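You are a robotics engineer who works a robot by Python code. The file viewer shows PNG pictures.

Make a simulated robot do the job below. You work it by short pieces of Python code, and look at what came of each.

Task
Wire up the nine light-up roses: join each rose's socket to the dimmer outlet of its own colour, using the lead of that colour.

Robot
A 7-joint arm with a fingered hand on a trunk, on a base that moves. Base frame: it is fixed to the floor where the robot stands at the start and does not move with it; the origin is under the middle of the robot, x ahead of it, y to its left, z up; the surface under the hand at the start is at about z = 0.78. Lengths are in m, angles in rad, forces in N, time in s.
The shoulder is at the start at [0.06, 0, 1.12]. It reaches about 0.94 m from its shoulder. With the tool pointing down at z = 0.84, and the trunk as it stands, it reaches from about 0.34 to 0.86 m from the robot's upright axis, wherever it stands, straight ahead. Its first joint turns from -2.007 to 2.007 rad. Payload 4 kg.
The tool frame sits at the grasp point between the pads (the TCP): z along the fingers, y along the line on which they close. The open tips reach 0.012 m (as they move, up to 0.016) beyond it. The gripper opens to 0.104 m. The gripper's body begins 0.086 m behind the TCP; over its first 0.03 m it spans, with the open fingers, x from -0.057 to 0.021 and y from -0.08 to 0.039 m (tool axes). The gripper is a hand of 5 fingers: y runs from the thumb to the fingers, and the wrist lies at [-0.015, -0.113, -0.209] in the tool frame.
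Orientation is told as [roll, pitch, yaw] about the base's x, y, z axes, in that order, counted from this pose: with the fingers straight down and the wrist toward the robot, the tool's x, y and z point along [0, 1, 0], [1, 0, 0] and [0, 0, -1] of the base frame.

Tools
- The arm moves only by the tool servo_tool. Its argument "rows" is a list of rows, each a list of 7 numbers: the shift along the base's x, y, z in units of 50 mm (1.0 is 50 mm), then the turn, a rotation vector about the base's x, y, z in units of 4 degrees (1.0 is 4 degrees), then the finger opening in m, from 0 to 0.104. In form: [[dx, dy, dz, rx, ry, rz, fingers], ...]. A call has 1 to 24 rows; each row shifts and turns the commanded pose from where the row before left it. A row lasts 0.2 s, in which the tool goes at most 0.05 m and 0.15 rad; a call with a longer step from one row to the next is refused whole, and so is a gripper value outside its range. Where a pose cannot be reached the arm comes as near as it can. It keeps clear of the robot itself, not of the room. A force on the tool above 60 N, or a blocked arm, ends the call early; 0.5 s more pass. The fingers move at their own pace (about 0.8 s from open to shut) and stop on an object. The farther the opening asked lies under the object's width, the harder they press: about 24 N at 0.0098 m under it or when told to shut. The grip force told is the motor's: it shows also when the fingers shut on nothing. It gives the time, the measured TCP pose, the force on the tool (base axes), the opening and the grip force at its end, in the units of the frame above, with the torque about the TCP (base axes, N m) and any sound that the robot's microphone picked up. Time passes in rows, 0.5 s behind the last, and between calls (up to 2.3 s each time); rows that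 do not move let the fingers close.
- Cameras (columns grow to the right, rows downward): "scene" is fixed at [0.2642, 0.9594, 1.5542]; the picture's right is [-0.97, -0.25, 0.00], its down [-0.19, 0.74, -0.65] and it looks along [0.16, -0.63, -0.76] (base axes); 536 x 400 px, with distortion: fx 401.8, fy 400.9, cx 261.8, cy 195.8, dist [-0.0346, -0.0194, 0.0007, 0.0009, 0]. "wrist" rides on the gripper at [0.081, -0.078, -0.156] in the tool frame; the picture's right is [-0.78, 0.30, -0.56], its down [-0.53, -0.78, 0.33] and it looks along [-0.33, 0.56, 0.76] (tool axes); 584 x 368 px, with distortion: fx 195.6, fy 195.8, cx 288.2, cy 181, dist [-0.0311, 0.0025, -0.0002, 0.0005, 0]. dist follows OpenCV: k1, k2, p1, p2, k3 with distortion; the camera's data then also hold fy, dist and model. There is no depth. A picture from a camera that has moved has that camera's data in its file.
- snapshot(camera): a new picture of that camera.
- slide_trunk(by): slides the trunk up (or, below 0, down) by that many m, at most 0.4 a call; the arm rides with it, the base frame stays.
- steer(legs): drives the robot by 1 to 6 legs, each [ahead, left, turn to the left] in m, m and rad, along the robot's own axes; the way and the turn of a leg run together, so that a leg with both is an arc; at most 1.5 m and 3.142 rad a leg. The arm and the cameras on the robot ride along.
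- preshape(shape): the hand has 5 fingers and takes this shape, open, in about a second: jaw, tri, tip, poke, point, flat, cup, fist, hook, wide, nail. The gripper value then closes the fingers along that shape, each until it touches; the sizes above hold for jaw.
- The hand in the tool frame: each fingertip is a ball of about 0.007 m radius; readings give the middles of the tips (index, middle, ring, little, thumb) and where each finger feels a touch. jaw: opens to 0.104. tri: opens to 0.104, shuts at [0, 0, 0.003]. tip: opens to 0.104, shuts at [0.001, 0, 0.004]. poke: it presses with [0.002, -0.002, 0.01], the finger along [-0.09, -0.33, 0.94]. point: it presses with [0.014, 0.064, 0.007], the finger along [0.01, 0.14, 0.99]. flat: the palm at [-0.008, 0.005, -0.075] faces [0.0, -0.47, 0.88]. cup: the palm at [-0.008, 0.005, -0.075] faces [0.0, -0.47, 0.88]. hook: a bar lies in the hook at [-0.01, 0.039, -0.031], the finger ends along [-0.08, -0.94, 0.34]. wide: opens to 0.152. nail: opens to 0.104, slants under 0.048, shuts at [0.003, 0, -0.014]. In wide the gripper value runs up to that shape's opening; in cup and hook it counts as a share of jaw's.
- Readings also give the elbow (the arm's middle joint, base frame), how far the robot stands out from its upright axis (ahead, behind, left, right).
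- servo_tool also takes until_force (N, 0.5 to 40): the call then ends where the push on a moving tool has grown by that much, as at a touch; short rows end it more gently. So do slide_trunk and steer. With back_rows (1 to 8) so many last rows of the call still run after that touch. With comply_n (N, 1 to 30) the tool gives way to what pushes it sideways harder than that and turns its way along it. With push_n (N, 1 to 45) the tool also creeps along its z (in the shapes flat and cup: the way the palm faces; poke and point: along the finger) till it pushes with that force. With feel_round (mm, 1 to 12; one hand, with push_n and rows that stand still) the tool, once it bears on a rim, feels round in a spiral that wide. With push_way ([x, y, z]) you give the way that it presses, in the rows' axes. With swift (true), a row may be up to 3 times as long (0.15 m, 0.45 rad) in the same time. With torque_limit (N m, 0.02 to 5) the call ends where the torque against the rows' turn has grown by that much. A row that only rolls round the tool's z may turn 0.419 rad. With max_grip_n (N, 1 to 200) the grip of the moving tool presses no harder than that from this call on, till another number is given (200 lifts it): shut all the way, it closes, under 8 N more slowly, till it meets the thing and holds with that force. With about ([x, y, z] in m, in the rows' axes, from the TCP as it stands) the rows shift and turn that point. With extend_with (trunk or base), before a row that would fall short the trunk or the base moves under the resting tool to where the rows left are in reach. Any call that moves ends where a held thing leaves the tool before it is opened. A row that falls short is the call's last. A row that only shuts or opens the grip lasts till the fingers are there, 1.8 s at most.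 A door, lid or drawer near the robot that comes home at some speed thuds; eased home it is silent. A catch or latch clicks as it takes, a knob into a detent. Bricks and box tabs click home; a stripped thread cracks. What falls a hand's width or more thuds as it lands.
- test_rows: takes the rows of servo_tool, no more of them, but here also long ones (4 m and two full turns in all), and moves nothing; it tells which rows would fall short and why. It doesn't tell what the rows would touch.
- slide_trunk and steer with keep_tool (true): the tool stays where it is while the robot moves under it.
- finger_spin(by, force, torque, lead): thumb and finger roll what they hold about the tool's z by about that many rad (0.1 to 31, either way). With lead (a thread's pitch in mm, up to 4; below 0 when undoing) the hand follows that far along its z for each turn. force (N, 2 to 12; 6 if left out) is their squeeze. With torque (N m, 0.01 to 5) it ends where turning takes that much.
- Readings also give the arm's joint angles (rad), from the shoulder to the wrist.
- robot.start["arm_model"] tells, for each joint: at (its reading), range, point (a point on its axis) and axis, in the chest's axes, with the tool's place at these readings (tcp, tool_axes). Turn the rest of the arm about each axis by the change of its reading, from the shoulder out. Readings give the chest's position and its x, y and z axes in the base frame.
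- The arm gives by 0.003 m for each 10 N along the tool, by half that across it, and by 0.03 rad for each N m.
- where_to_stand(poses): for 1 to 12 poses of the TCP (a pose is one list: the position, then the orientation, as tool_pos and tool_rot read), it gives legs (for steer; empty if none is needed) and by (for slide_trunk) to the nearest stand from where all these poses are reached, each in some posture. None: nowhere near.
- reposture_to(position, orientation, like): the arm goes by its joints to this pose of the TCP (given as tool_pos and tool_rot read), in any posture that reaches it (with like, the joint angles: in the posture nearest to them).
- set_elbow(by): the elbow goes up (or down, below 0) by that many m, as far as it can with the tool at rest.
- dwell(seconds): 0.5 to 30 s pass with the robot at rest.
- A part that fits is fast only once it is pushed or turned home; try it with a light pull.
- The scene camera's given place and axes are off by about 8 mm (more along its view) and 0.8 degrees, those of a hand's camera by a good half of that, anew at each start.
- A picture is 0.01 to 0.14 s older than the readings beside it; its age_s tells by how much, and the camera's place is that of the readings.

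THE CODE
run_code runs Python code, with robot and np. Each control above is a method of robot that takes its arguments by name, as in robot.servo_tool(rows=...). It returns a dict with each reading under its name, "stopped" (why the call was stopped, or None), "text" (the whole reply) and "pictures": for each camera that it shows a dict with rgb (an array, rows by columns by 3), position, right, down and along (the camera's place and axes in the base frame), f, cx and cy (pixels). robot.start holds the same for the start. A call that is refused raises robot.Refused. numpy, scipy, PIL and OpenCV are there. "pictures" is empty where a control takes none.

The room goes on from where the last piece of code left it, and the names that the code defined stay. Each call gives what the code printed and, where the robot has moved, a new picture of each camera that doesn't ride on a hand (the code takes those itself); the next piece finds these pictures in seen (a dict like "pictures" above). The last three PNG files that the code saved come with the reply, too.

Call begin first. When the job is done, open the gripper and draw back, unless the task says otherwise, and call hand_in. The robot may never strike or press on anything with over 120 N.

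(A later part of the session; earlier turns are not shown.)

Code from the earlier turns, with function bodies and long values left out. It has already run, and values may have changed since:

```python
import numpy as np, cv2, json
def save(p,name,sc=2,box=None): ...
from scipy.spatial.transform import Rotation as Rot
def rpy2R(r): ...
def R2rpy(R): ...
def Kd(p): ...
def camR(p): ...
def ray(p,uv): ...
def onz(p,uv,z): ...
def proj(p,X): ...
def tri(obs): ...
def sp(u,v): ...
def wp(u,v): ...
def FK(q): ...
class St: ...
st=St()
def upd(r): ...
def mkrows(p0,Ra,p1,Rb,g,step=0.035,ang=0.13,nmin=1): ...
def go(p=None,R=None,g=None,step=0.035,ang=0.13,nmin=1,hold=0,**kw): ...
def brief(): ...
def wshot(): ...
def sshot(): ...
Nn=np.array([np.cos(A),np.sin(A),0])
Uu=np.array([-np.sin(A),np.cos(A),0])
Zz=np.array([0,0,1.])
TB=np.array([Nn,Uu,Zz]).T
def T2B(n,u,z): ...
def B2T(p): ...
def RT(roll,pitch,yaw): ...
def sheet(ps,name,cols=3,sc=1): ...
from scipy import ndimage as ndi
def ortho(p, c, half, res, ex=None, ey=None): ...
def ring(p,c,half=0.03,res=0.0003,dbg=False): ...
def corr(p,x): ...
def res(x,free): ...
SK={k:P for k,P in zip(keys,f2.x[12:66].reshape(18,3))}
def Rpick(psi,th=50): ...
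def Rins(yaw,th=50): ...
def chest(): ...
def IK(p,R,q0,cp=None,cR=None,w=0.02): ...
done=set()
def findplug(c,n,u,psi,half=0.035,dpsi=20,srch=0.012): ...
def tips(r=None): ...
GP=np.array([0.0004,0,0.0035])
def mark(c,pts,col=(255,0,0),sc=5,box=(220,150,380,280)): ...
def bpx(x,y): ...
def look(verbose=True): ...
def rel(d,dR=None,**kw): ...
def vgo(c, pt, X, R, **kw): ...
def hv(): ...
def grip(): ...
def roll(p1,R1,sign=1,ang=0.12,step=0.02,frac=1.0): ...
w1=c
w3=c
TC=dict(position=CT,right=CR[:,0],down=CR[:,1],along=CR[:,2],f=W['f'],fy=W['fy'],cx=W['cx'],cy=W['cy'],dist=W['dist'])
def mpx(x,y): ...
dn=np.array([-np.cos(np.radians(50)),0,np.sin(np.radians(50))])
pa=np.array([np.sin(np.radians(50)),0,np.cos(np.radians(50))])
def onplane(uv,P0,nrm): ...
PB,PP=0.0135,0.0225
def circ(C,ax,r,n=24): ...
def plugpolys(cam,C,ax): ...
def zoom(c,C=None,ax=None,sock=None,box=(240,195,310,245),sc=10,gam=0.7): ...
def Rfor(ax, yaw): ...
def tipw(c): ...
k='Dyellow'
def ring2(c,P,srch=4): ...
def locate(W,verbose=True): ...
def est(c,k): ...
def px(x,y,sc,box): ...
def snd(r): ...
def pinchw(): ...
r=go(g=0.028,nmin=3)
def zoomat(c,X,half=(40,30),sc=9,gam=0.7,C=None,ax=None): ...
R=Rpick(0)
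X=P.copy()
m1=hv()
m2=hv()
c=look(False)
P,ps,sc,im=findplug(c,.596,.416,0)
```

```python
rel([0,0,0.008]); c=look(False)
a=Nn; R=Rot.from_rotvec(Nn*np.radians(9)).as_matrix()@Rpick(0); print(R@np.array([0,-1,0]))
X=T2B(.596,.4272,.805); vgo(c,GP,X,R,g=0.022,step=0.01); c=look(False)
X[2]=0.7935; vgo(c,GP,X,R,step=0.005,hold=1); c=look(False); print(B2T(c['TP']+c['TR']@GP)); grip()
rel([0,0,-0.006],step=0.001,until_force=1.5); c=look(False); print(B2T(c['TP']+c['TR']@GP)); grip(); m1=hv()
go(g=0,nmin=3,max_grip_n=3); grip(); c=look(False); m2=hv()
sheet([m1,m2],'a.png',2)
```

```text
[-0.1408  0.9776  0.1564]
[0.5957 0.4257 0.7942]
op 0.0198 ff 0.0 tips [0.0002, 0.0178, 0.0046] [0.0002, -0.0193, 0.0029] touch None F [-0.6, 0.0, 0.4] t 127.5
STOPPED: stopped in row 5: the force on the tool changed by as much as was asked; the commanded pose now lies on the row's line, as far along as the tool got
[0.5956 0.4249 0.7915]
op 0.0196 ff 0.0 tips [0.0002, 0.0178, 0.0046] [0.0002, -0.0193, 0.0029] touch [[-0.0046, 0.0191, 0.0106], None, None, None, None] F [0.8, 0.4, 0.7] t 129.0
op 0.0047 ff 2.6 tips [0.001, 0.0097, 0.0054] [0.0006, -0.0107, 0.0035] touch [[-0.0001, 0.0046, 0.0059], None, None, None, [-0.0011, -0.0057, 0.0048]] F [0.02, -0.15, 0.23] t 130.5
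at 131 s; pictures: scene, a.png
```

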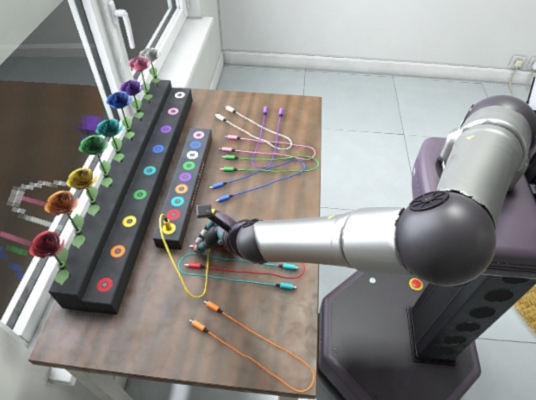

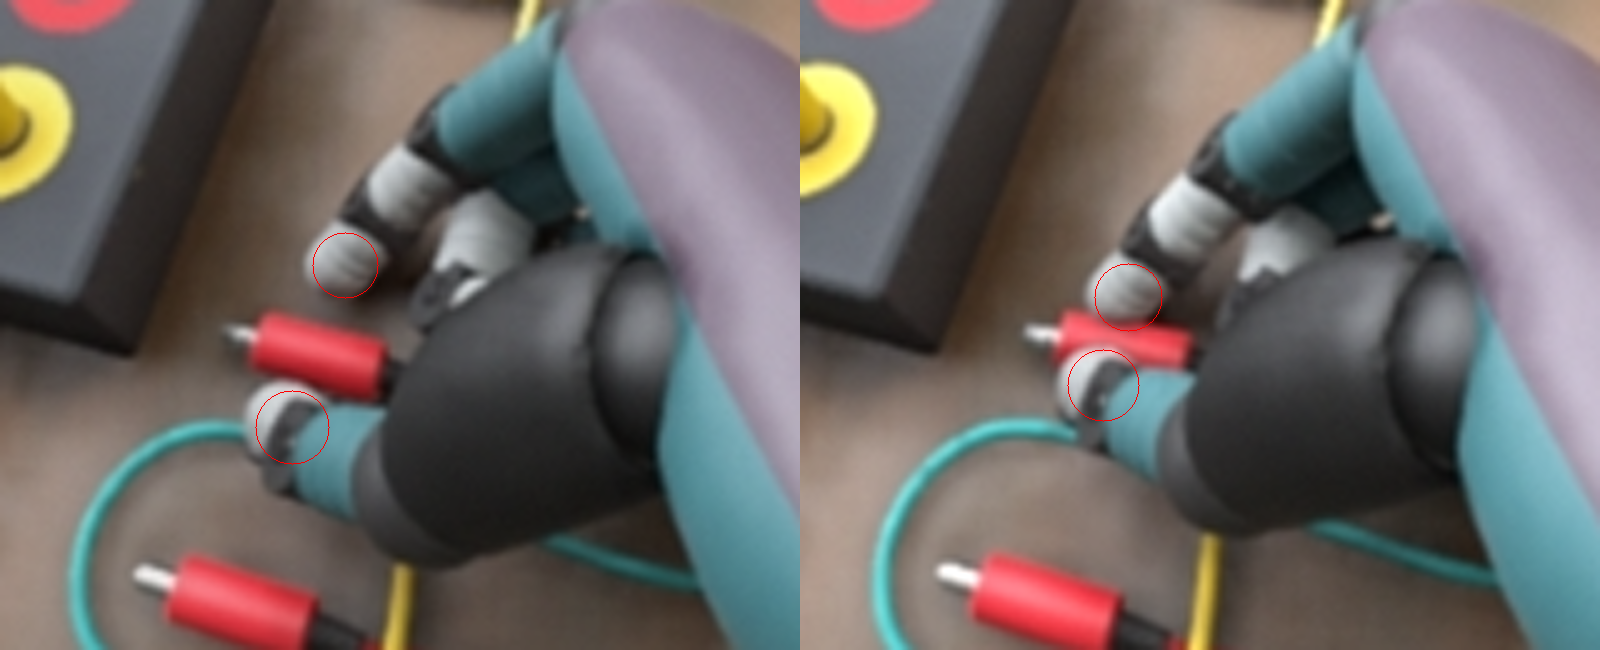

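```python
rel([0,0,0.003],step=0.002); rel(-0.022*Uu,step=0.004); grip(); c=look(False); m1=hv()
X=c['TP']+c['TR']@GP; X[2]=0.7915
vgo(c,GP,X,Rpick(0),step=0.002,ang=0.04); grip()
go(g=0.024,nmin=2); c=look(False); m2=hv(); print(B2T(c['TP']+c['TR']@GP))
n,u,_=B2T(X); P,ps,sc,im=findplug(c,n,u,0); print(B2T(P),ps,sc)
sheet([m1,m2],'a.png',2); save(im,'b.png',1.5)
```

```text
op 0.0047 ff 2.8 tips [0.0002, 0.0084, 0.0037] [0.0006, -0.0107, 0.0035] touch [[0.0002, 0.0052, 0.0055], None, None, None, [-0.0007, -0.0059, 0.0049]] F [0.7, -0.2, -0.3] t 133.0
op 0.0001 ff 2.4 tips [0.0023, 0.0013, 0.0052] [0.0018, -0.0082, 0.0039] touch [[0.0002, 0.0001, 0.0065], None, None, None, [-0.0004, -0.0038, 0.0071]] F [-1.4, 0.9, 9.4] t 134.6
[0.5963 0.4058 0.7962]
[0.5979 0.4069 0.786 ] 1.0 2595.8484
at 137 s; pictures: scene, a.png, b.png
```

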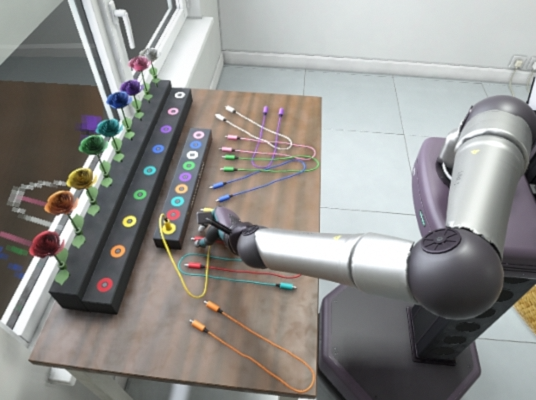

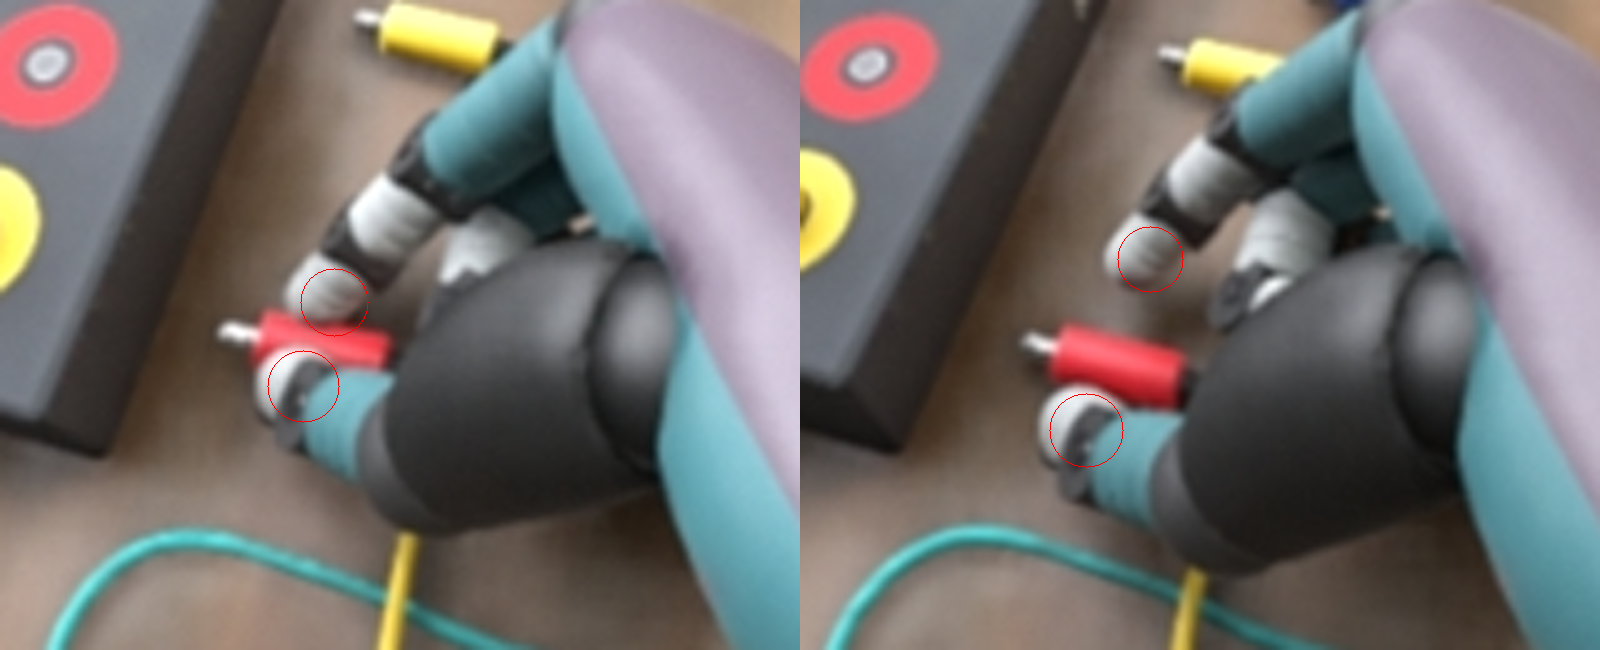

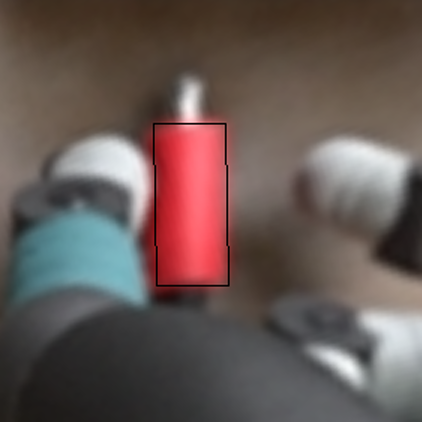

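```python
def Rp(ps,th=50,rl=3):
    a=TB@np.array([np.cos(np.radians(ps)),np.sin(np.radians(ps)),0]); return Rot.from_rotvec(a*np.radians(rl)).as_matrix()@Rpick(ps,th),a
def offs():
    r=st.r;t=r.get('touch')
    if not t or not t[0] or not t[4]: return None
    return np.round([(np.array(t[i])-r['fingertips'][i])@dn*1000 for i in (0,4)],1)
R,a=Rp(ps); X=P-0.003*a-0.0005*(R@[0,1,0]); X[2]=0.793
vgo(c,GP,X,R,g=0.021,step=0.004,hold=1); c=look(False); print(B2T(c['TP']+c['TR']@GP-X)*1000)
X[2]=0.7895; vgo(c,GP,X,R,step=0.001,until_force=1.5); c=look(False); print(B2T(c['TP']+c['TR']@GP-X)*1000); grip()
go(g=0,nmin=3,max_grip_n=2); grip(); print(offs())
go(nmin=8,push_n=5,push_way=[0,0,-1]); grip(); print(offs())
go(nmin=4,max_grip_n=6,push_n=5,push_way=[0,0,-1]); grip(); print(offs()); c=look(False); c_t=c; print(B2T(c['TP']+c['TR']@GP)); m1=zoom(c)
rel([0,0,0.012],step=0.004); grip(); print(offs()); c=look(False); m2=zoom(c)
sheet([m1,m2],'a.png',2)
```

```text
[ 0.1966 -1.5532 -4.3489]
STOPPED: stopped in row 2: the force on the tool changed by as much as was asked; the commanded pose now lies on the row's line, as far along as the tool got
[ 0.0797 -1.5879 -0.2475]
op 0.0224 ff 0.0 tips [-0.0003, 0.0174, 0.0029] [0.0002, -0.0188, 0.0033] touch [[-0.0049, 0.0183, 0.011], None, None, None, None] F [0.6, -0.2, 2.2] t 138.9
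op 0.0054 ff 2.1 tips [0.0003, 0.0091, 0.0049] [-0.0001, -0.0133, 0.0038] touch [[-0.0016, 0.0059, 0.0073], None, None, None, [-0.0012, -0.0073, 0.0044]] F [-0.14, -0.34, 1.75] t 140.4
[3.1 1.2]
op 0.0055 ff 2.1 tips [0.0003, 0.0091, 0.0049] [-0.0001, -0.0133, 0.0038] touch [[-0.0022, 0.0067, 0.009], None, None, None, [-0.0009, -0.0073, 0.0037]] F [-0.5, -0.74, 4.42] t 142.2
[4.7 0.4]
op 0.0054 ff 5.7 tips [0.0016, 0.0087, 0.0037] [0.0017, -0.0117, 0.003] touch [[-0.0001, 0.0054, 0.0056], None, None, None, [0.0003, -0.0071, 0.0037]] F [-1.01, -0.28, 3.92] t 143.4
[2.5 1.4]
[0.5947 0.4056 0.7884]
op 0.005 ff 2.7 tips [0.0, 0.0095, 0.0042] [0.0, -0.0126, 0.003] touch [[0.0001, 0.0039, 0.006], None, None, None, [-0.0012, -0.007, 0.0049]] F [0.1, 0.0, -0.3] t 144.7
[1.3 2.2]
at 145 s; pictures: scene, a.png
```

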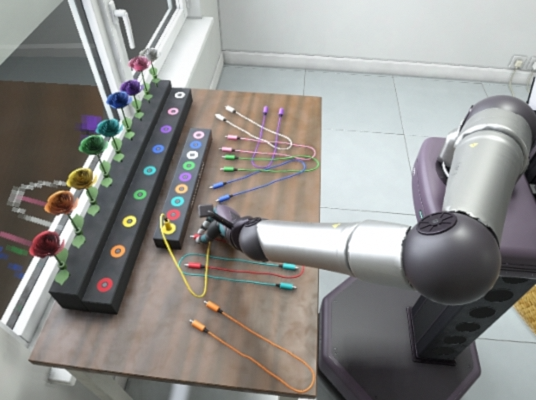

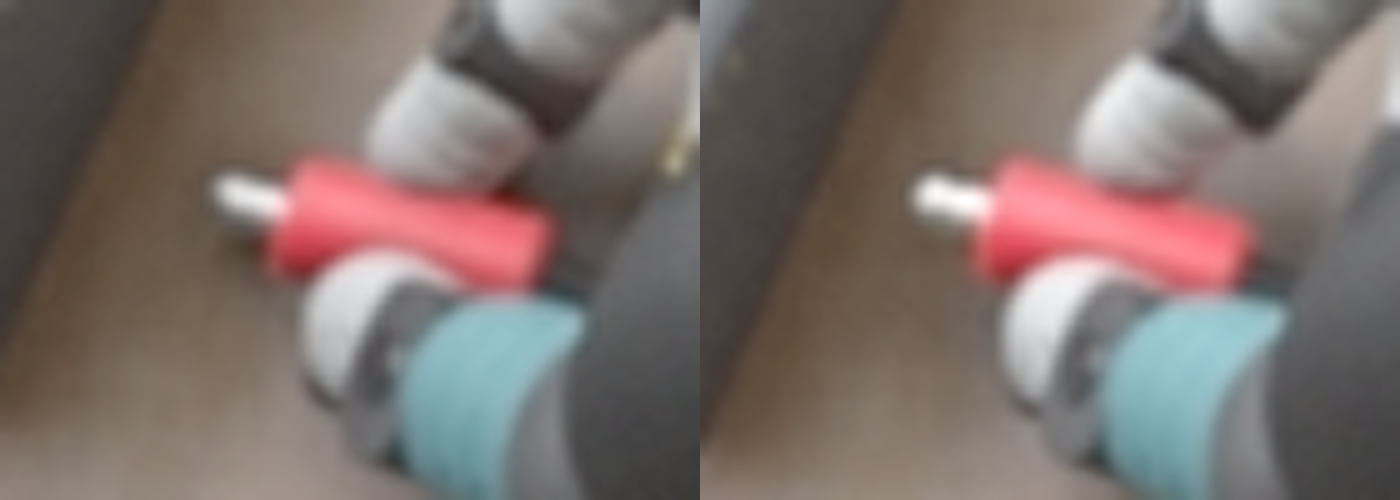

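```python
PB,PP,PR=0.013,0.0225,0.00275
def plugpolys(cam,C,ax):
    b=proj(cam,np.r_[circ(C+PB*ax,ax,.006),circ(C-PB*ax,ax,.006)]); p=proj(cam,np.r_[circ(C+PB*ax,ax,PR),circ(C+(PP-.001)*ax,ax,PR),circ(C+PP*ax,ax,.0018)])
    return [cv2.convexHull(q.astype(np.float32))[:,0] for q in (b,p)]
def likeness(rgb,pts,white=False):
    lab=cv2.cvtColor(rgb.astype(np.float32)/255,cv2.COLOR_RGB2Lab)
    smp=np.array([ndi.map_coordinates(lab[...,i],pts[:,::-1].T,order=1) for i in range(3)]).T; m=np.median(smp,0)
    if white: return np.clip(1-np.linalg.norm(lab-m,axis=2)/45,0,1)
    ch=np.linalg.norm(m[1:]); e=m[1:]/ch; along=lab[...,1:]@e; across=np.abs(lab[...,1:]@np.array([-e[1],e[0]]))
    return np.clip((along-across)/ch/0.9,0,1)
def contour(cam,C,ax):
    # points on the upper edge and both end arcs of the body, with outward normals (pixels)
    v=C-cam['position']; v/=np.linalg.norm(v); s=np.cross(v,ax); s/=np.linalg.norm(s); 
    if proj(cam,C+s*.001)[0,1]>proj(cam,C)[0,1]: s=-s
    t=np.cross(ax,s); t*=np.sign(-t@v)
    P=[];Q=[];Wt=[]
    for l in np.linspace(-.0115,.0115,12): P.append(C+l*ax+.006*s);Q.append(s);Wt.append(1)
    for sg in (1,-1):
        far=np.sign(sg*((C+sg*PB*ax-cam['position'])@ax))
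        for an in np.radians([30,45,60,75,90,105]):
            P.append(C+sg*PB*ax+.006*(np.cos(an)*s+np.sin(an)*t*(far if far>0 else 1)));Q.append(sg*ax);Wt.append(.8)
    P=np.array(P);uv=proj(cam,P); nn=proj(cam,P+np.array(Q)*1e-4)-uv; nn/=np.linalg.norm(nn,axis=1,keepdims=True)
    return uv,nn,np.array(Wt)
def fithand(c,C0,ax0,white=False,rng=(3,3,9),prior=0.0):
    ey=np.cross(ax0,np.cross([0,1,0],ax0)); ey/=np.linalg.norm(ey)
    L=likeness(c['rgb'],proj(TC,[C0+l*ax0+0.002*ey for l in np.linspace(-.009,.009,9)]),white)
    def pose(x): a=ax0+np.tan(np.radians(x[2]))*ey; return C0+x[0]*1e-3*ax0+x[1]*1e-3*ey,a/np.linalg.norm(a)
    def sc(x):
        uv,nn,w=contour(TC,*pose(x)); g=lambda d:ndi.map_coordinates(L,(uv+d*nn)[:,::-1].T,order=1)
        return ((g(-1.2)-g(1.2))*w).sum()/w.sum()-prior*((x[0]/3)**2+(x[1]/3)**2+(x[2]/9)**2)
    G=[(a,b,d) for a in np.linspace(-rng[0],rng[0],7) for b in np.linspace(-rng[1],rng[1],7) for d in np.linspace(-rng[2],rng[2],5)]
    x=np.array(max(G,key=sc))
    from scipy.optimize import minimize
    f=minimize(lambda x:-sc(x),x,method='Nelder-Mead',options=dict(initial_simplex=np.vstack([x,x+np.diag([.5,.5,2])]),xatol=.03,fatol=1e-4))
    C,ax=pose(f.x); print('fit',f.x.round(2),round(-f.fun,2),'C',(C*1000).round(1),'ax',ax.round(3)); return C,ax
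def setplug(C,ax): st.C=C; st.ax=ax; st.tip=C+PP*ax
C0=GP+0.003*dn+0.003*pa+[0,-0.0015,0]
C1,a1=fithand(c_t,C0,pa); C2,a2=fithand(c,C0,pa); Cy,ay=fithand(w1,C0,pa); Cy2,ay2=fithand(w3,C0,pa)
sheet([zoom(c_t,C1,a1),zoom(c,C2,a2),zoom(w1,Cy,ay),zoom(w3,Cy2,ay2)],'a.png',2,0.8); setplug(C2,a2)
```

```text
fit [-0.6   0.11 -0.88] 0.64 C [ 0.3 -1.4  7.3] ax [ 0.766 -0.015  0.643]
fit [-1.04 -0.07  0.46] 0.65 C [-0.  -1.6  7.1] ax [0.766 0.008 0.643]
fit [-2.25 -2.47 -2.36] 0.54 C [-1.  -4.   6.3] ax [ 0.765 -0.041  0.642]
fit [-2.66 -2.8  -2.97] 0.68 C [-1.3 -4.3  6. ] ax [ 0.765 -0.052  0.642]
at 145 s; pictures: a.png
```

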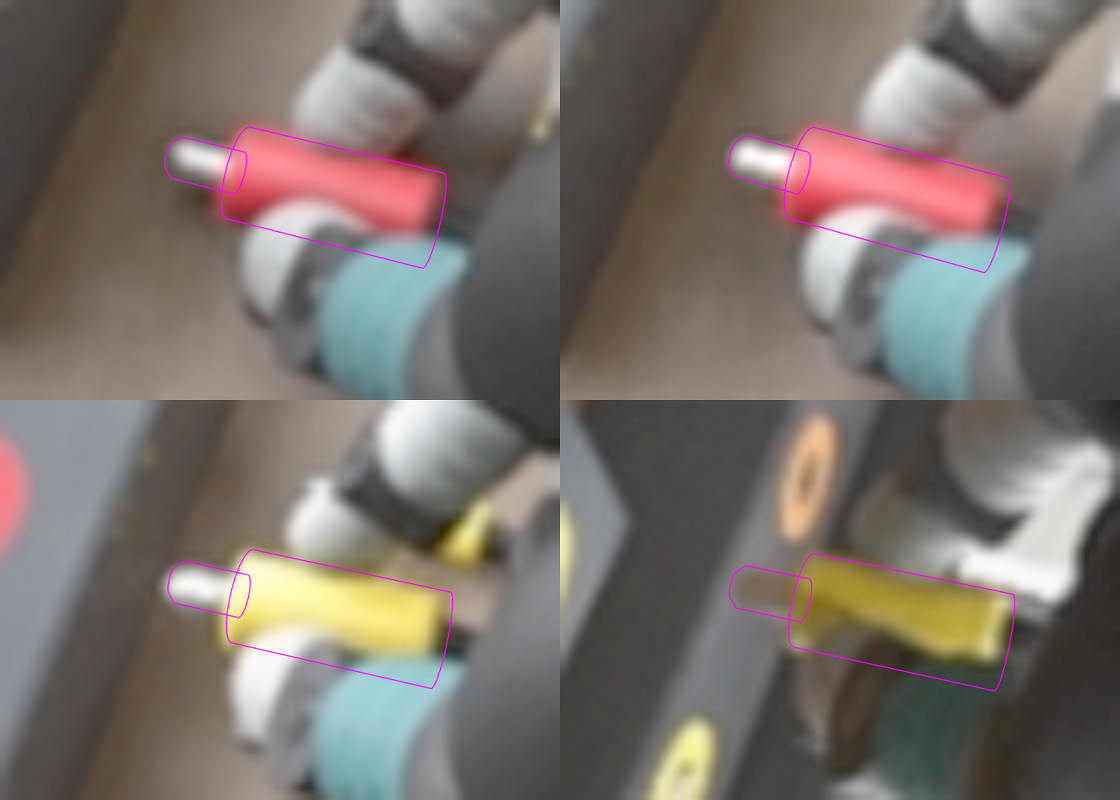

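```python
k='Dred'
go(T2B(.575,.39,.86),step=0.01); grip(); s1=sshot()
R=Rfor(st.ax,90)
roll(T2B(.59,.37,.89),R,frac=0.5); s2=sshot(); roll(T2B(.59,.37,.89),R); grip(); s3=sshot()
go(SK[k]+[0,0,0.04]-R@st.tip,R,step=0.012,hold=1); c=look(); grip(); brief(); s4=sshot()
C,ax=fithand(c,st.C,st.ax)
sheet([s['rgb'][140:320,130:340] for s in (s1,s2,s3,s4)],'b.png',2,3); save(zoom(c,C,ax),'a.png',1); save(c,'w.png',1.5)
```

```text
op 0.005 ff 3.0 tips [0.0, 0.0095, 0.0042] [0.0, -0.0126, 0.003] touch [[-0.0008, 0.0043, 0.0061], None, None, None, [-0.0006, -0.0074, 0.0045]] F [-0.2, -0.4, 0.0] t 146.5
STOPPED: stopped in row 13: the held thing left the tool; the commanded pose is now the measured one
op 0.0001 ff 5.4 tips [0.0015, 0.0041, 0.004] [-0.0013, -0.0062, 0.0047] touch None F [-0.3, 0.2, -0.2] t 153.2
loc 8 [-0.4 -1.8 -0.3 -1.9 -1.1 -1.5] rms 0.07
op 0.0001 ff 6.3 tips [0.0015, 0.0041, 0.004] [-0.0013, -0.0062, 0.0047] touch None F [-0.6, -0.4, -1.3] t 155.0
p [0.6007 0.4598 0.8837] rpy [-50.    0.5  98.1] F [-0.6, -0.4, -1.3] op 0.0001 6.3 q [0.236, 0.918, 0.037, 1.684, 1.756, 0.789, 2.653] base [-0.0499, 0.3494, 0.146] chz 1.1194
fit [-5.62 -2.61  1.25] 0.27 C [-4.3 -4.2  3.5] ax [0.766 0.03  0.643]
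at 155 s; pictures: scene, b.png, a.png, w.png
```

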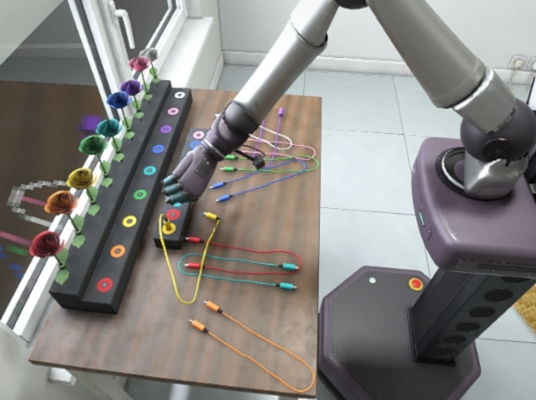

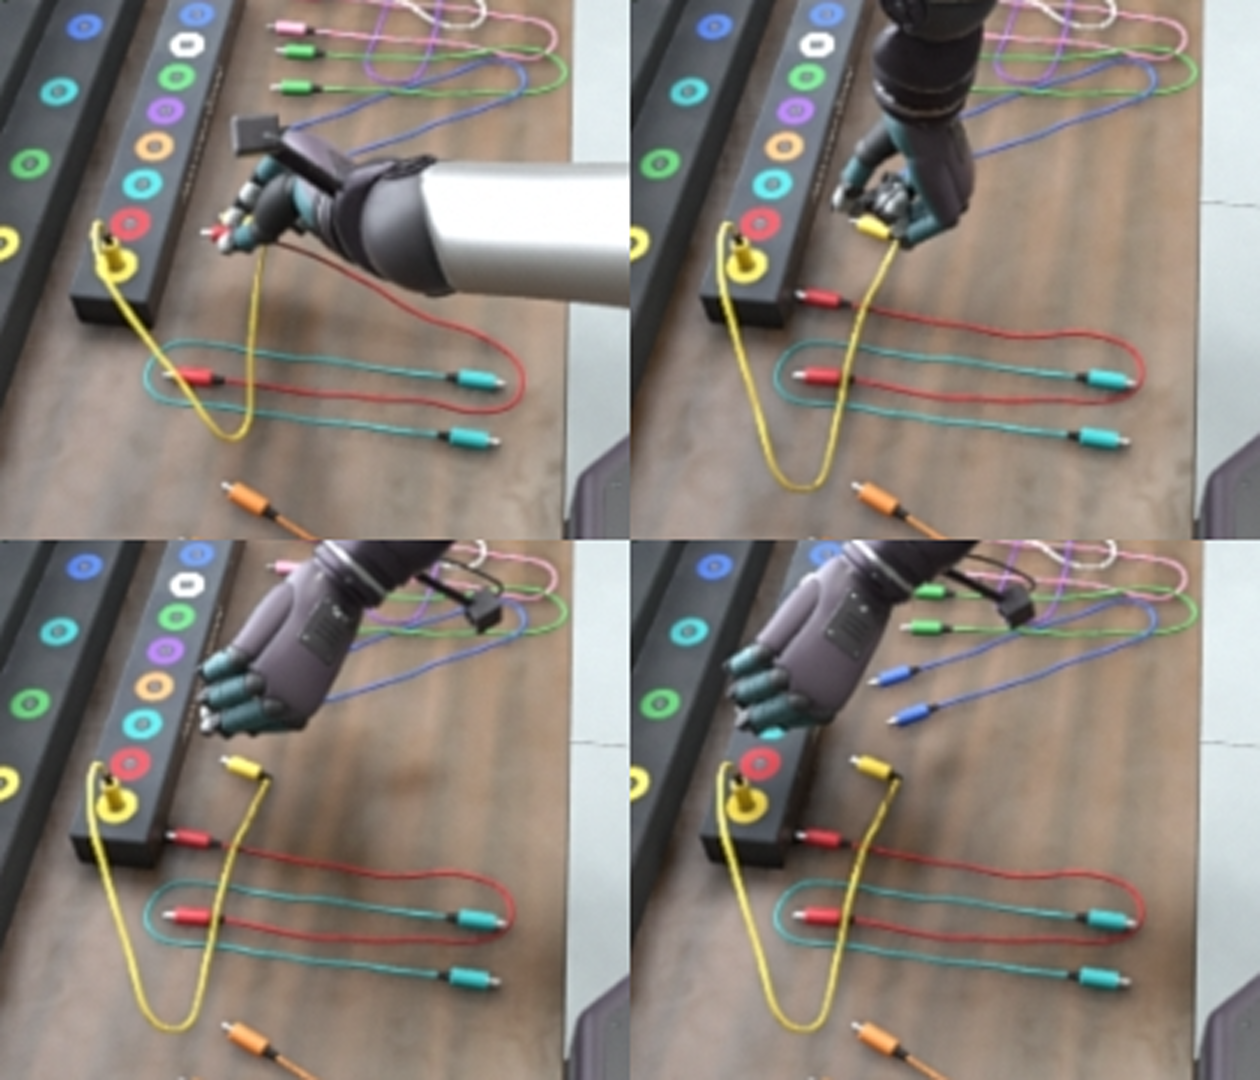

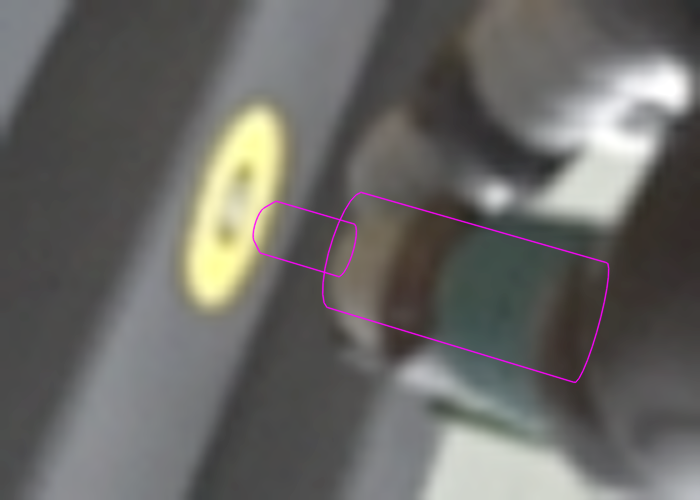

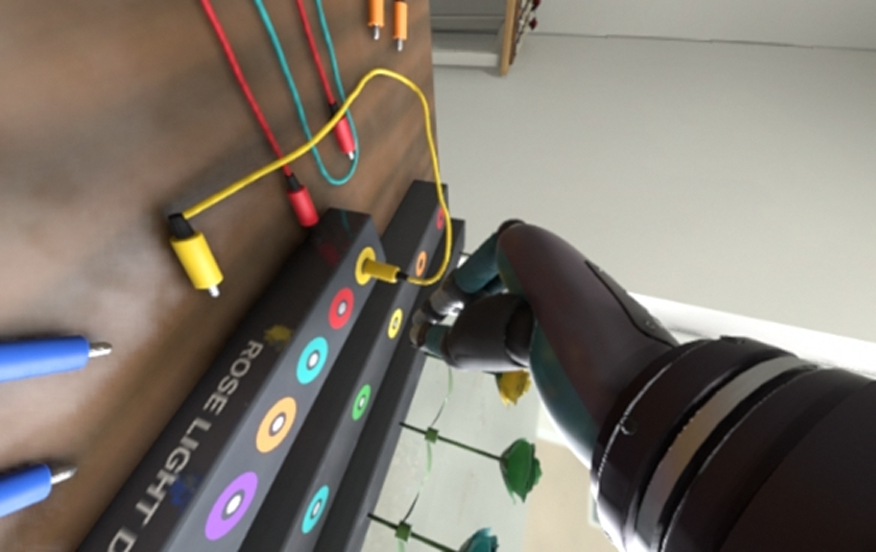

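```python
go(T2B(.59,.39,.93),g=0.024,step=0.015)
roll(T2B(.50,.52,.91),Rpick(35,65),sign=-1,ang=0.14); brief()
upd(robot.preshape(shape='nail')); go(g=0.022,nmin=3,max_grip_n=5); grip()
c=look(); 
im,_=ortho(c,T2B(0.50,0.60,0.786),(0.15,0.15),0.0005); save(im,'a.png',1); save(c,'w.png',1.5)
```

```text
p [0.4214 0.5869 0.9118] rpy [ 24.6  -0.3 -46.7] F [-0.2, -0.3, 0.0] op 0.0226 0.1 q [-1.363, 0.862, -0.918, 2.075, -0.391, 0.148, 2.248] base [-0.0499, 0.3494, 0.146] chz 1.1192
op 0.0222 ff 0.0 tips [0.0027, 0.0179, -0.0144] [0.0022, -0.0195, -0.0152] touch None F [0.02, -0.06, -0.03] t 168.7
loc 3 [ 1.5  0.2 -0.3  0.2  1.4 -0.5] rms 0.03
at 169 s; pictures: scene, a.png, w.png
```

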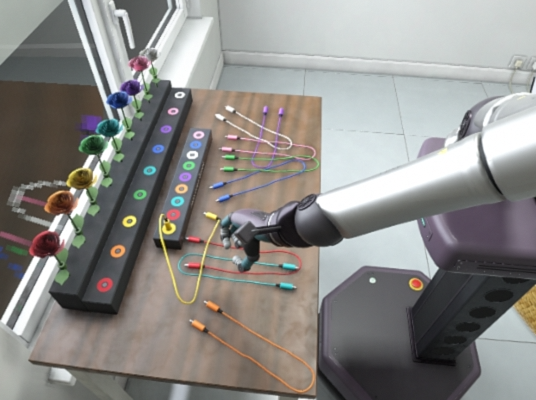

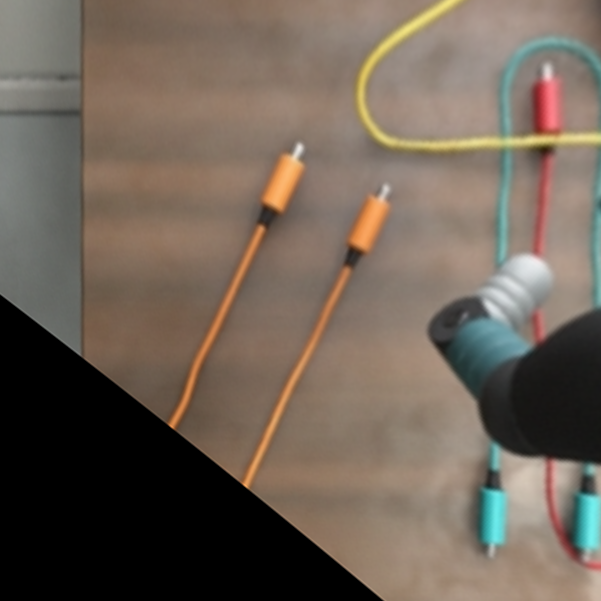

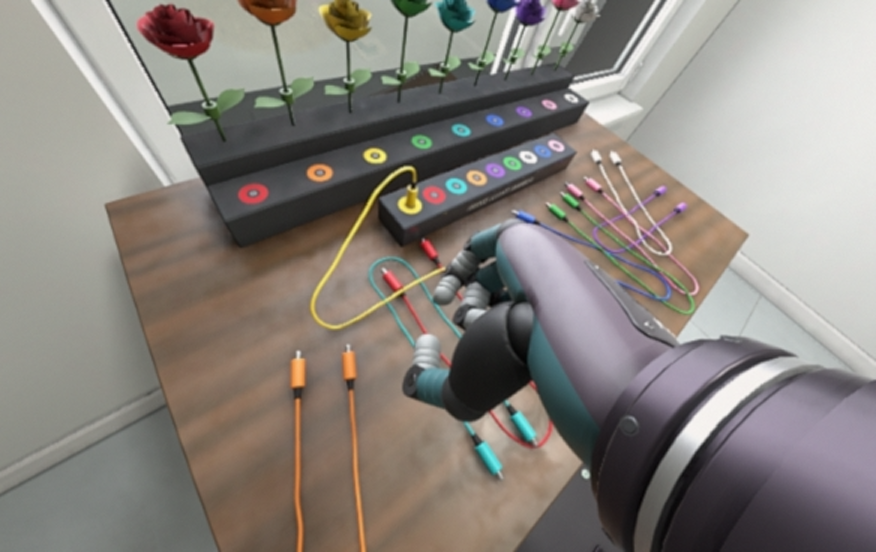

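```python
P,ps,sc,im=findplug(c,.5585,.6085,-24); print(B2T(P),ps,sc)
GN=np.array([0.003,0,-0.0145]); R,a=Rp(ps,65,0); X=P-0.002*a; X[2]=0.83
go(X-R@GN,R); c=look(); X[2]=0.80; vgo(c,GN,X,R,step=0.01,hold=1); c=look(); print(B2T(c['TP']+c['TR']@GN-X)*1000)
X[2]=0.785; vgo(c,GN,X,R,step=0.001,until_force=2); c=look(); print(B2T(c['TP']+c['TR']@GN)); grip(); m1=hv()
go(nmin=6,push_n=3,push_way=[0,0,-1]); grip()
go(g=0,nmin=4,max_grip_n=5,push_n=3,push_way=[0,0,-1]); grip(); c=look(False); print(B2T(c['TP']+c['TR']@GN)); m2=hv()
sheet([m1,m2],'a.png',2)
```

```text
[0.5587 0.6088 0.786 ] -25.0 3103.8237
loc 5 [ 1.1  1.1  1.7  1.4  0.  -0.8] rms 0.1
loc 3 [ 0.8 -0.9 -0.1  1.7  0.3  1. ] rms 0.12
[ 0.1838 -0.3037 -0.5978]
STOPPED: stopped in row 14: the force on the tool changed by as much as was asked; the commanded pose now lies on the row's line, as far along as the tool got
loc 2 [ 0.1 -0.3  1.3  1.1 -0.2 -0.9] rms 0.05
[0.5578 0.6094 0.7881]
op 0.0225 ff 0.1 tips [0.0027, 0.0179, -0.0144] [0.0022, -0.0195, -0.0152] touch [None, None, None, None, [-0.0023, -0.0228, -0.0073]] F [0.9, 0.3, 1.3] t 175.4
op 0.0225 ff 0.0 tips [0.0027, 0.0179, -0.0144] [0.0035, -0.0188, -0.0145] touch [[-0.003, 0.0222, -0.0082], None, None, None, [-0.0026, -0.0211, -0.0086]] F [0.18, 0.21, 2.58] t 177.1
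op 0.0081 ff 4.2 tips [0.0031, 0.0101, -0.0136] [0.0032, -0.0133, -0.0157] touch [[0.0009, 0.0082, -0.0113], None, None, None, [0.0018, -0.007, -0.0132]] F [-0.18, -0.16, 3.03] t 178.5
[0.5569 0.6085 0.7879]
at 178 s; pictures: scene, a.png
```

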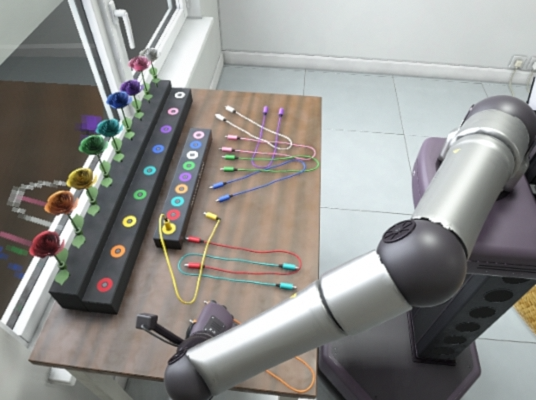

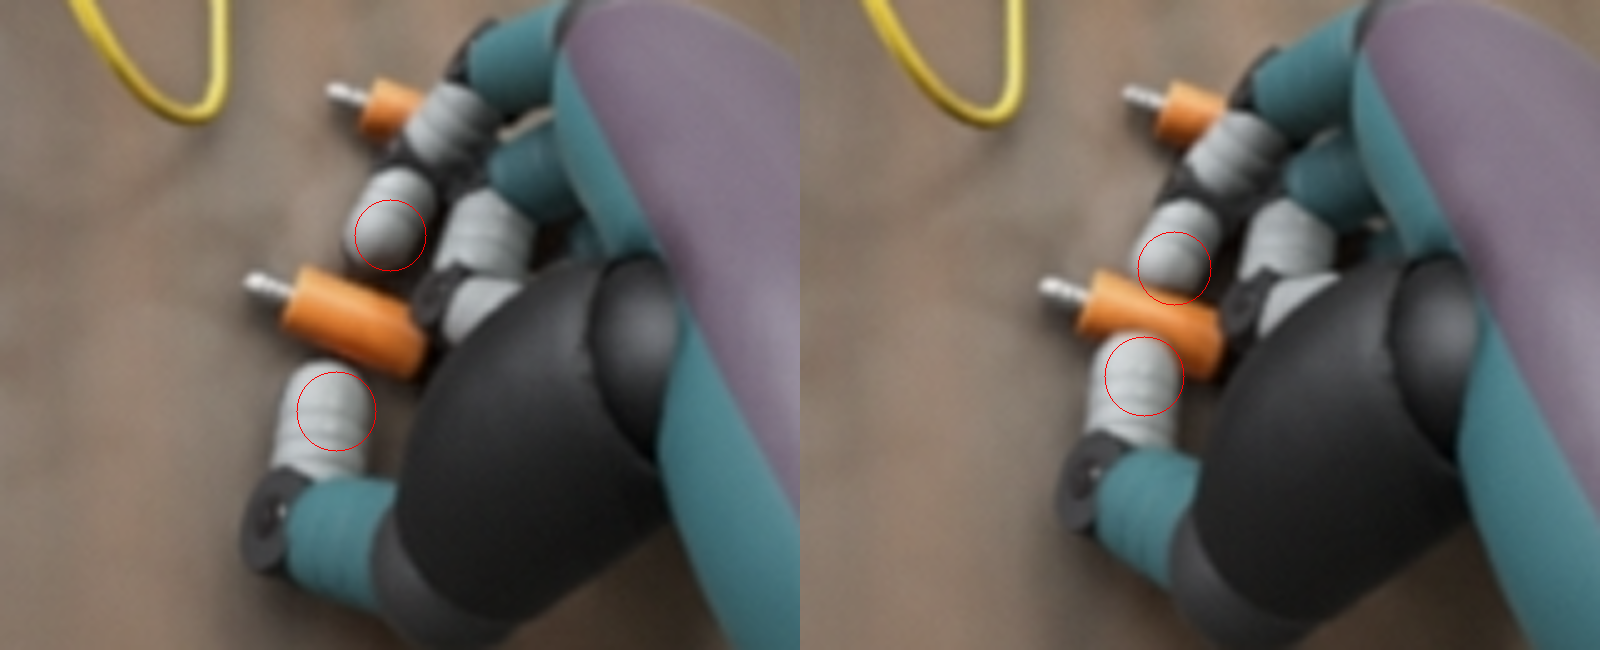

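```python
rel([0,0,0.012],step=0.004); grip(); c=look(False); m1=hv()
go(nmin=5,max_grip_n=12); grip(); c=look(False); m2=hv()
upd(robot.dwell(seconds=2)); grip()
sheet([m1,m2],'a.png',2)
```

```text
op 0.0067 ff 3.2 tips [0.0026, 0.0098, -0.0138] [0.0032, -0.0133, -0.0157] touch [[0.0031, 0.0049, -0.0137], None, None, None, [0.0013, -0.0062, -0.0146]] F [0.6, 0.5, -0.7] t 179.9
op 0.0065 ff 5.4 tips [0.0042, 0.0089, -0.014] [0.0032, -0.0133, -0.0157] touch [[0.0031, 0.0041, -0.0137], None, None, None, [0.003, -0.0084, -0.0143]] F [-0.14, -0.09, -0.18] t 181.0
op 0.0065 ff 5.3 tips [0.0042, 0.0089, -0.014] [0.0032, -0.0133, -0.0157] touch [[0.0031, 0.0043, -0.013], None, None, None, [0.003, -0.0085, -0.0136]] F [0.04, -0.14, -0.23] t 183.0
at 183 s; pictures: scene, a.png
```

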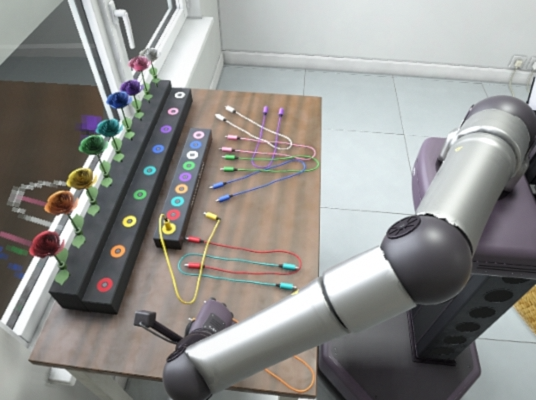

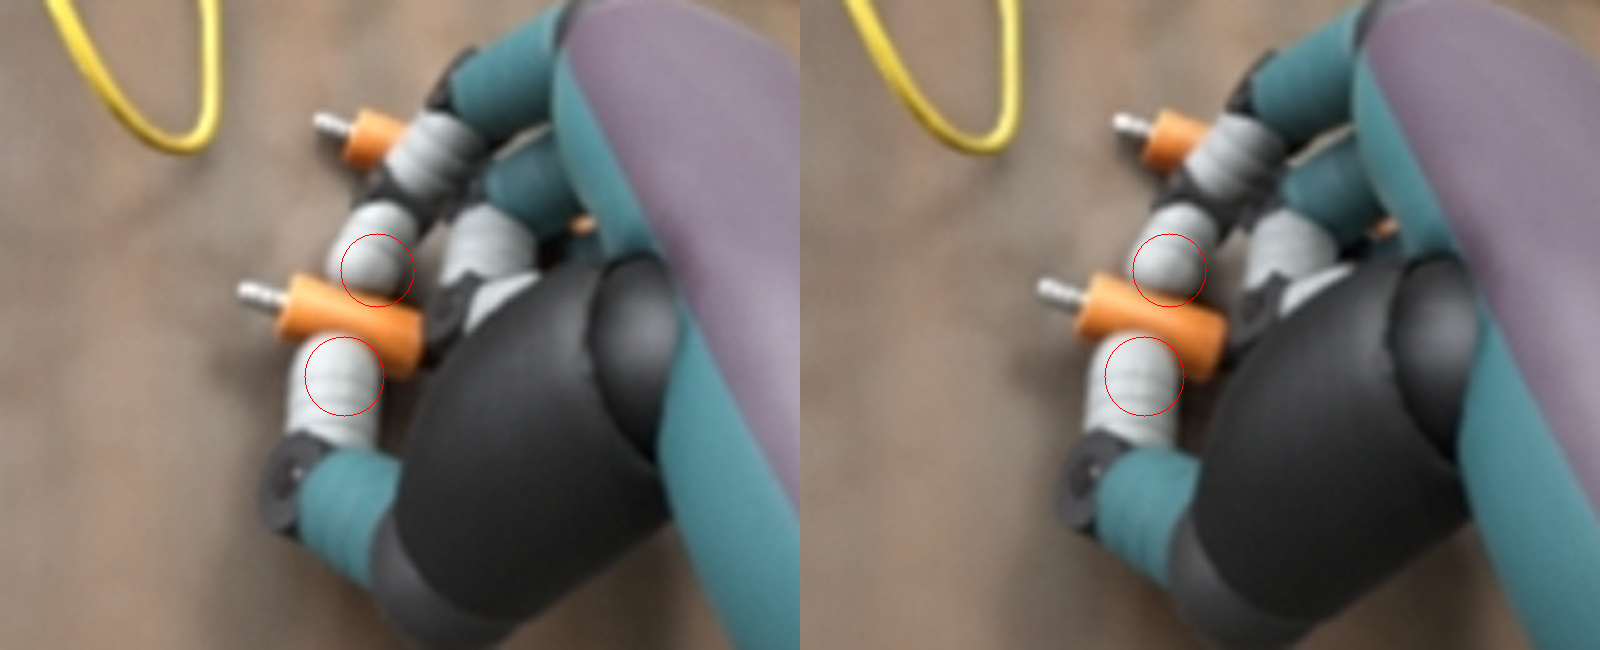

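```python
go(nmin=5,max_grip_n=20); grip()
r=rel([0,0,-0.016],step=0.002,until_force=2); grip(); c=look(False); print(B2T(c['TP']+c['TR']@GN))
go(nmin=8,max_grip_n=14,push_n=8,push_way=[0,0,-1]); grip(); c=look(False); print(B2T(c['TP']+c['TR']@GN)); m1=hv()
rel([0,0,0.012],step=0.004,hold=3); grip(); c=look(False); m2=hv()
sheet([m1,m2],'a.png',2)
```

```text
op 0.0058 ff 9.0 tips [0.0044, 0.0096, -0.0132] [0.0032, -0.0133, -0.0157] touch [[0.0035, 0.0053, -0.0135], None, None, None, [0.0029, -0.0072, -0.0139]] F [0.14, -0.32, -0.15] t 184.1
STOPPED: stopped in row 9: the force on the tool changed by as much as was asked; the commanded pose now lies on the row's line, as far along as the tool got
op 0.006 ff 10.8 tips [0.0042, 0.009, -0.0125] [0.0035, -0.0113, -0.0148] touch [[0.0045, 0.0053, -0.0128], None, None, None, [0.0037, -0.0072, -0.0131]] F [-0.6, -0.3, 0.8] t 186.4
[0.5567 0.609  0.7878]
op 0.0068 ff 14.0 tips [0.0042, 0.0093, -0.0143] [0.0032, -0.0118, -0.0168] touch [[0.0036, 0.0056, -0.012], None, None, None, [0.0039, -0.0079, -0.0131]] F [0.13, -1.15, 6.78] t 188.1
[0.557  0.6092 0.7872]
op 0.0051 ff 6.5 tips [0.0041, 0.0088, -0.0128] [0.0032, -0.0131, -0.0155] touch [[0.0023, 0.0039, -0.0125], None, None, None, [0.0035, -0.0067, -0.0148]] F [-0.21, 0.21, -0.22] t 189.6
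at 190 s; pictures: scene, a.png
```

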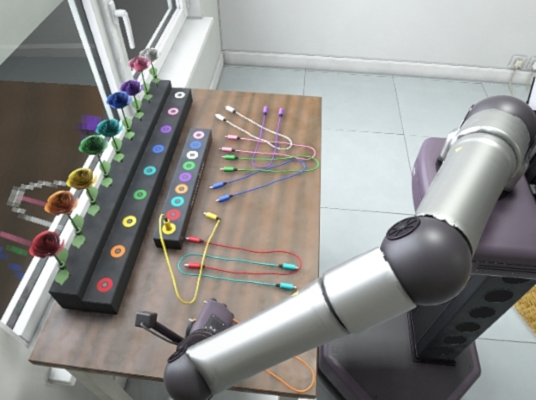

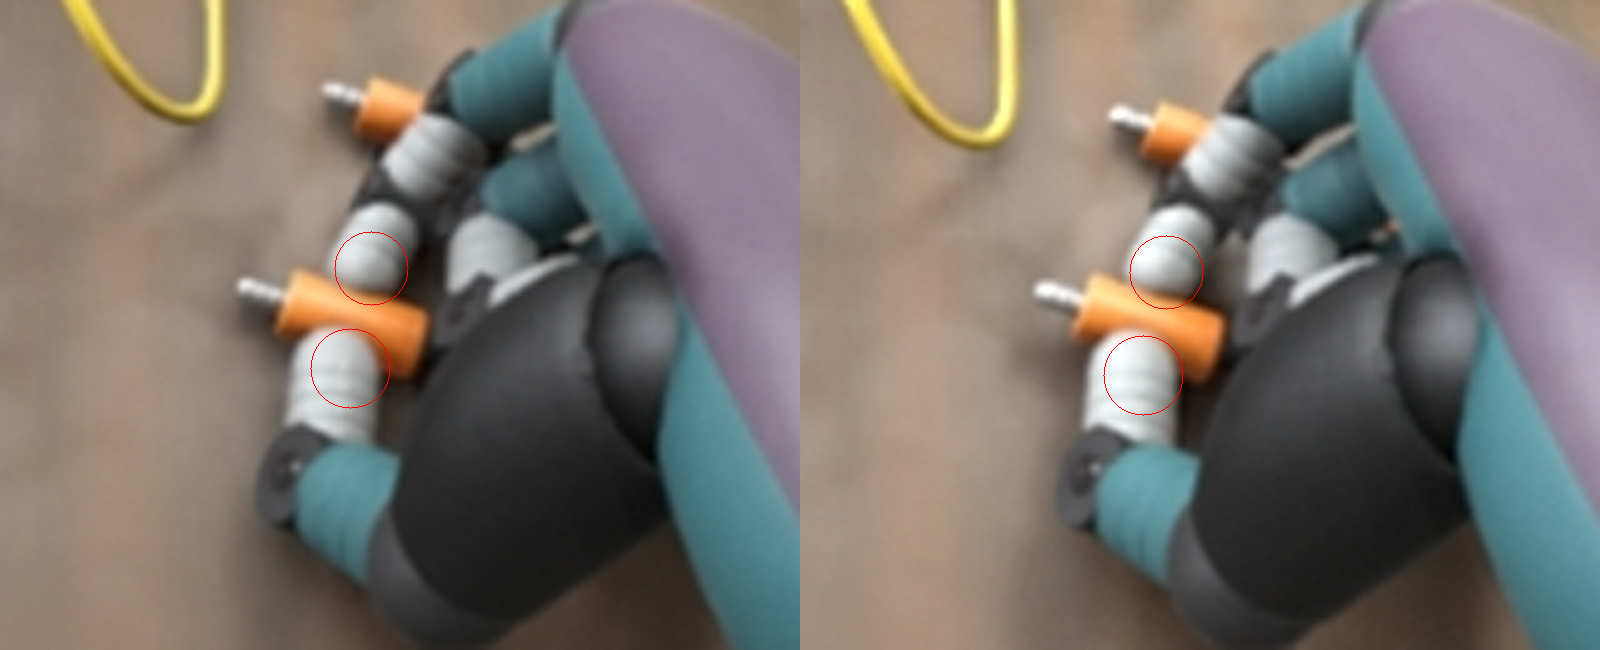

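```python
r=rel([0,0,-0.014],step=0.002,until_force=1.5,max_grip_n=8); go(g=0.022,nmin=2); rel([0,0,0.06],step=0.02)
upd(robot.preshape(shape='tip')); go(g=0.022,nmin=3)
def hover(n,u,ps,th=50,g=0.022,z=0.845,back=0.042):
    R,a=Rp(ps,th); X=T2B(n,u,z)-back*a
    go(X-R@GP,R,g=g,hold=1); c=look(False); P,ps2,sc,im=findplug(c,n,u,ps); print('plug',B2T(P),ps2,int(sc)); return P,ps2,im
P,ps,im=hover(.5587,.6088,-25)
def down(P,ps,th=50,off=0.003,g=0.021,rl=3):
    R,a=Rp(ps,th,rl); X=P-off*a; X[2]=0.812; vgo(st.c,GP,X,R,g=g,step=0.015,hold=1); c=look(False)
    X[2]=0.797; vgo(c,GP,X,R,step=0.008,hold=1); c=look(False)
    X[2]=0.785; vgo(c,GP,X,R,step=0.001,until_force=1.8); c=look(False); print('down',B2T(c['TP']+c['TR']@GP-P)*1000,st.r.get('touch'))
down(P,ps)
go(g=0,nmin=3,max_grip_n=2.5); grip()
go(nmin=8,push_n=8,push_way=[0,0,-1]); grip()
go(nmin=5,max_grip_n=10,push_n=8,push_way=[0,0,-1]); grip(); c=look(False); print(B2T(c['TP']+c['TR']@GP)); C0=GP+0.003*dn+0.003*pa+[0,-0.0015,0]; C,ax=fithand(c,C0,pa); ms=[zoom(c,C,ax,sc=8)]
rel([0,0,0.012],step=0.004,hold=2); grip(); print(offs()); c=look(False); C,ax=fithand(c,C0,pa); ms.append(zoom(c,C,ax,sc=8))
go(nmin=8,max_grip_n=16); grip(); print(offs()); c=look(False); C,ax=fithand(c,C0,pa); ms.append(zoom(c,C,ax,sc=8))
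sheet(ms,'a.png',3)
```

```text
STOPPED: stopped in row 7: the force on the tool changed by as much as was asked; the commanded pose now lies on the row's line, as far along as the tool got
plug [0.5589 0.611  0.786 ] -25.0 3116
STOPPED: stopped in row 9: the force on the tool changed by as much as was asked; the commanded pose now lies on the row's line, as far along as the tool got
down [-1.2395 -0.0342  3.8849] [[-0.0056, 0.0184, 0.0106], None, None, None, None]
op 0.0068 ff 2.9 tips [0.001, 0.0086, 0.0043] [0.0004, -0.0144, 0.0024] touch [[0.0003, 0.0041, 0.0063], None, None, None, [-0.0011, -0.0081, 0.0037]] F [-0.08, -0.26, 0.82] t 204.4
op 0.007 ff 2.3 tips [0.0012, 0.0074, 0.0037] [0.0004, -0.0144, 0.0024] touch [[-0.004, 0.008, 0.0091], None, None, None, [-0.0013, -0.0078, 0.0039]] F [-0.5, -0.32, 6.66] t 206.3
op 0.0083 ff 10.4 tips [0.0012, 0.0074, 0.0037] [0.0009, -0.0126, 0.0024] touch [[-0.0008, 0.0055, 0.0067], None, None, None, [-0.0004, -0.0079, 0.0038]] F [0.2, -0.86, 7.92] t 207.6
[0.5586 0.6108 0.7877]
fit [-3.19 -0.15 -3.3 ] 0.6 C [-1.7 -1.6  5.7] ax [ 0.765 -0.058  0.642]
op 0.0077 ff 10.1 tips [0.0012, 0.0074, 0.0037] [0.0008, -0.0119, 0.0016] touch [[-0.0001, 0.0041, 0.0052], None, None, None, [-0.0002, -0.007, 0.004]] F [0.08, -0.18, 0.0] t 208.9
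[2.  2.5]
fit [-3.5  -0.2  -3.84] 0.58 C [-1.9 -1.7  5.5] ax [ 0.764 -0.067  0.641]
STOPPED: stopped in row 3: the held thing left the tool; the commanded pose is now the measured one
op 0.0 ff 9.3 tips [0.0007, 0.0043, 0.0039] [-0.0022, -0.0079, 0.0032] touch None F [-0.01, -0.09, 0.44] t 209.9
None
fit [ -5.48   0.6  -15.36] 0.38 C [-3.4 -0.9  4.2] ax [ 0.739 -0.265  0.62 ]
at 210 s; pictures: scene, a.png
```

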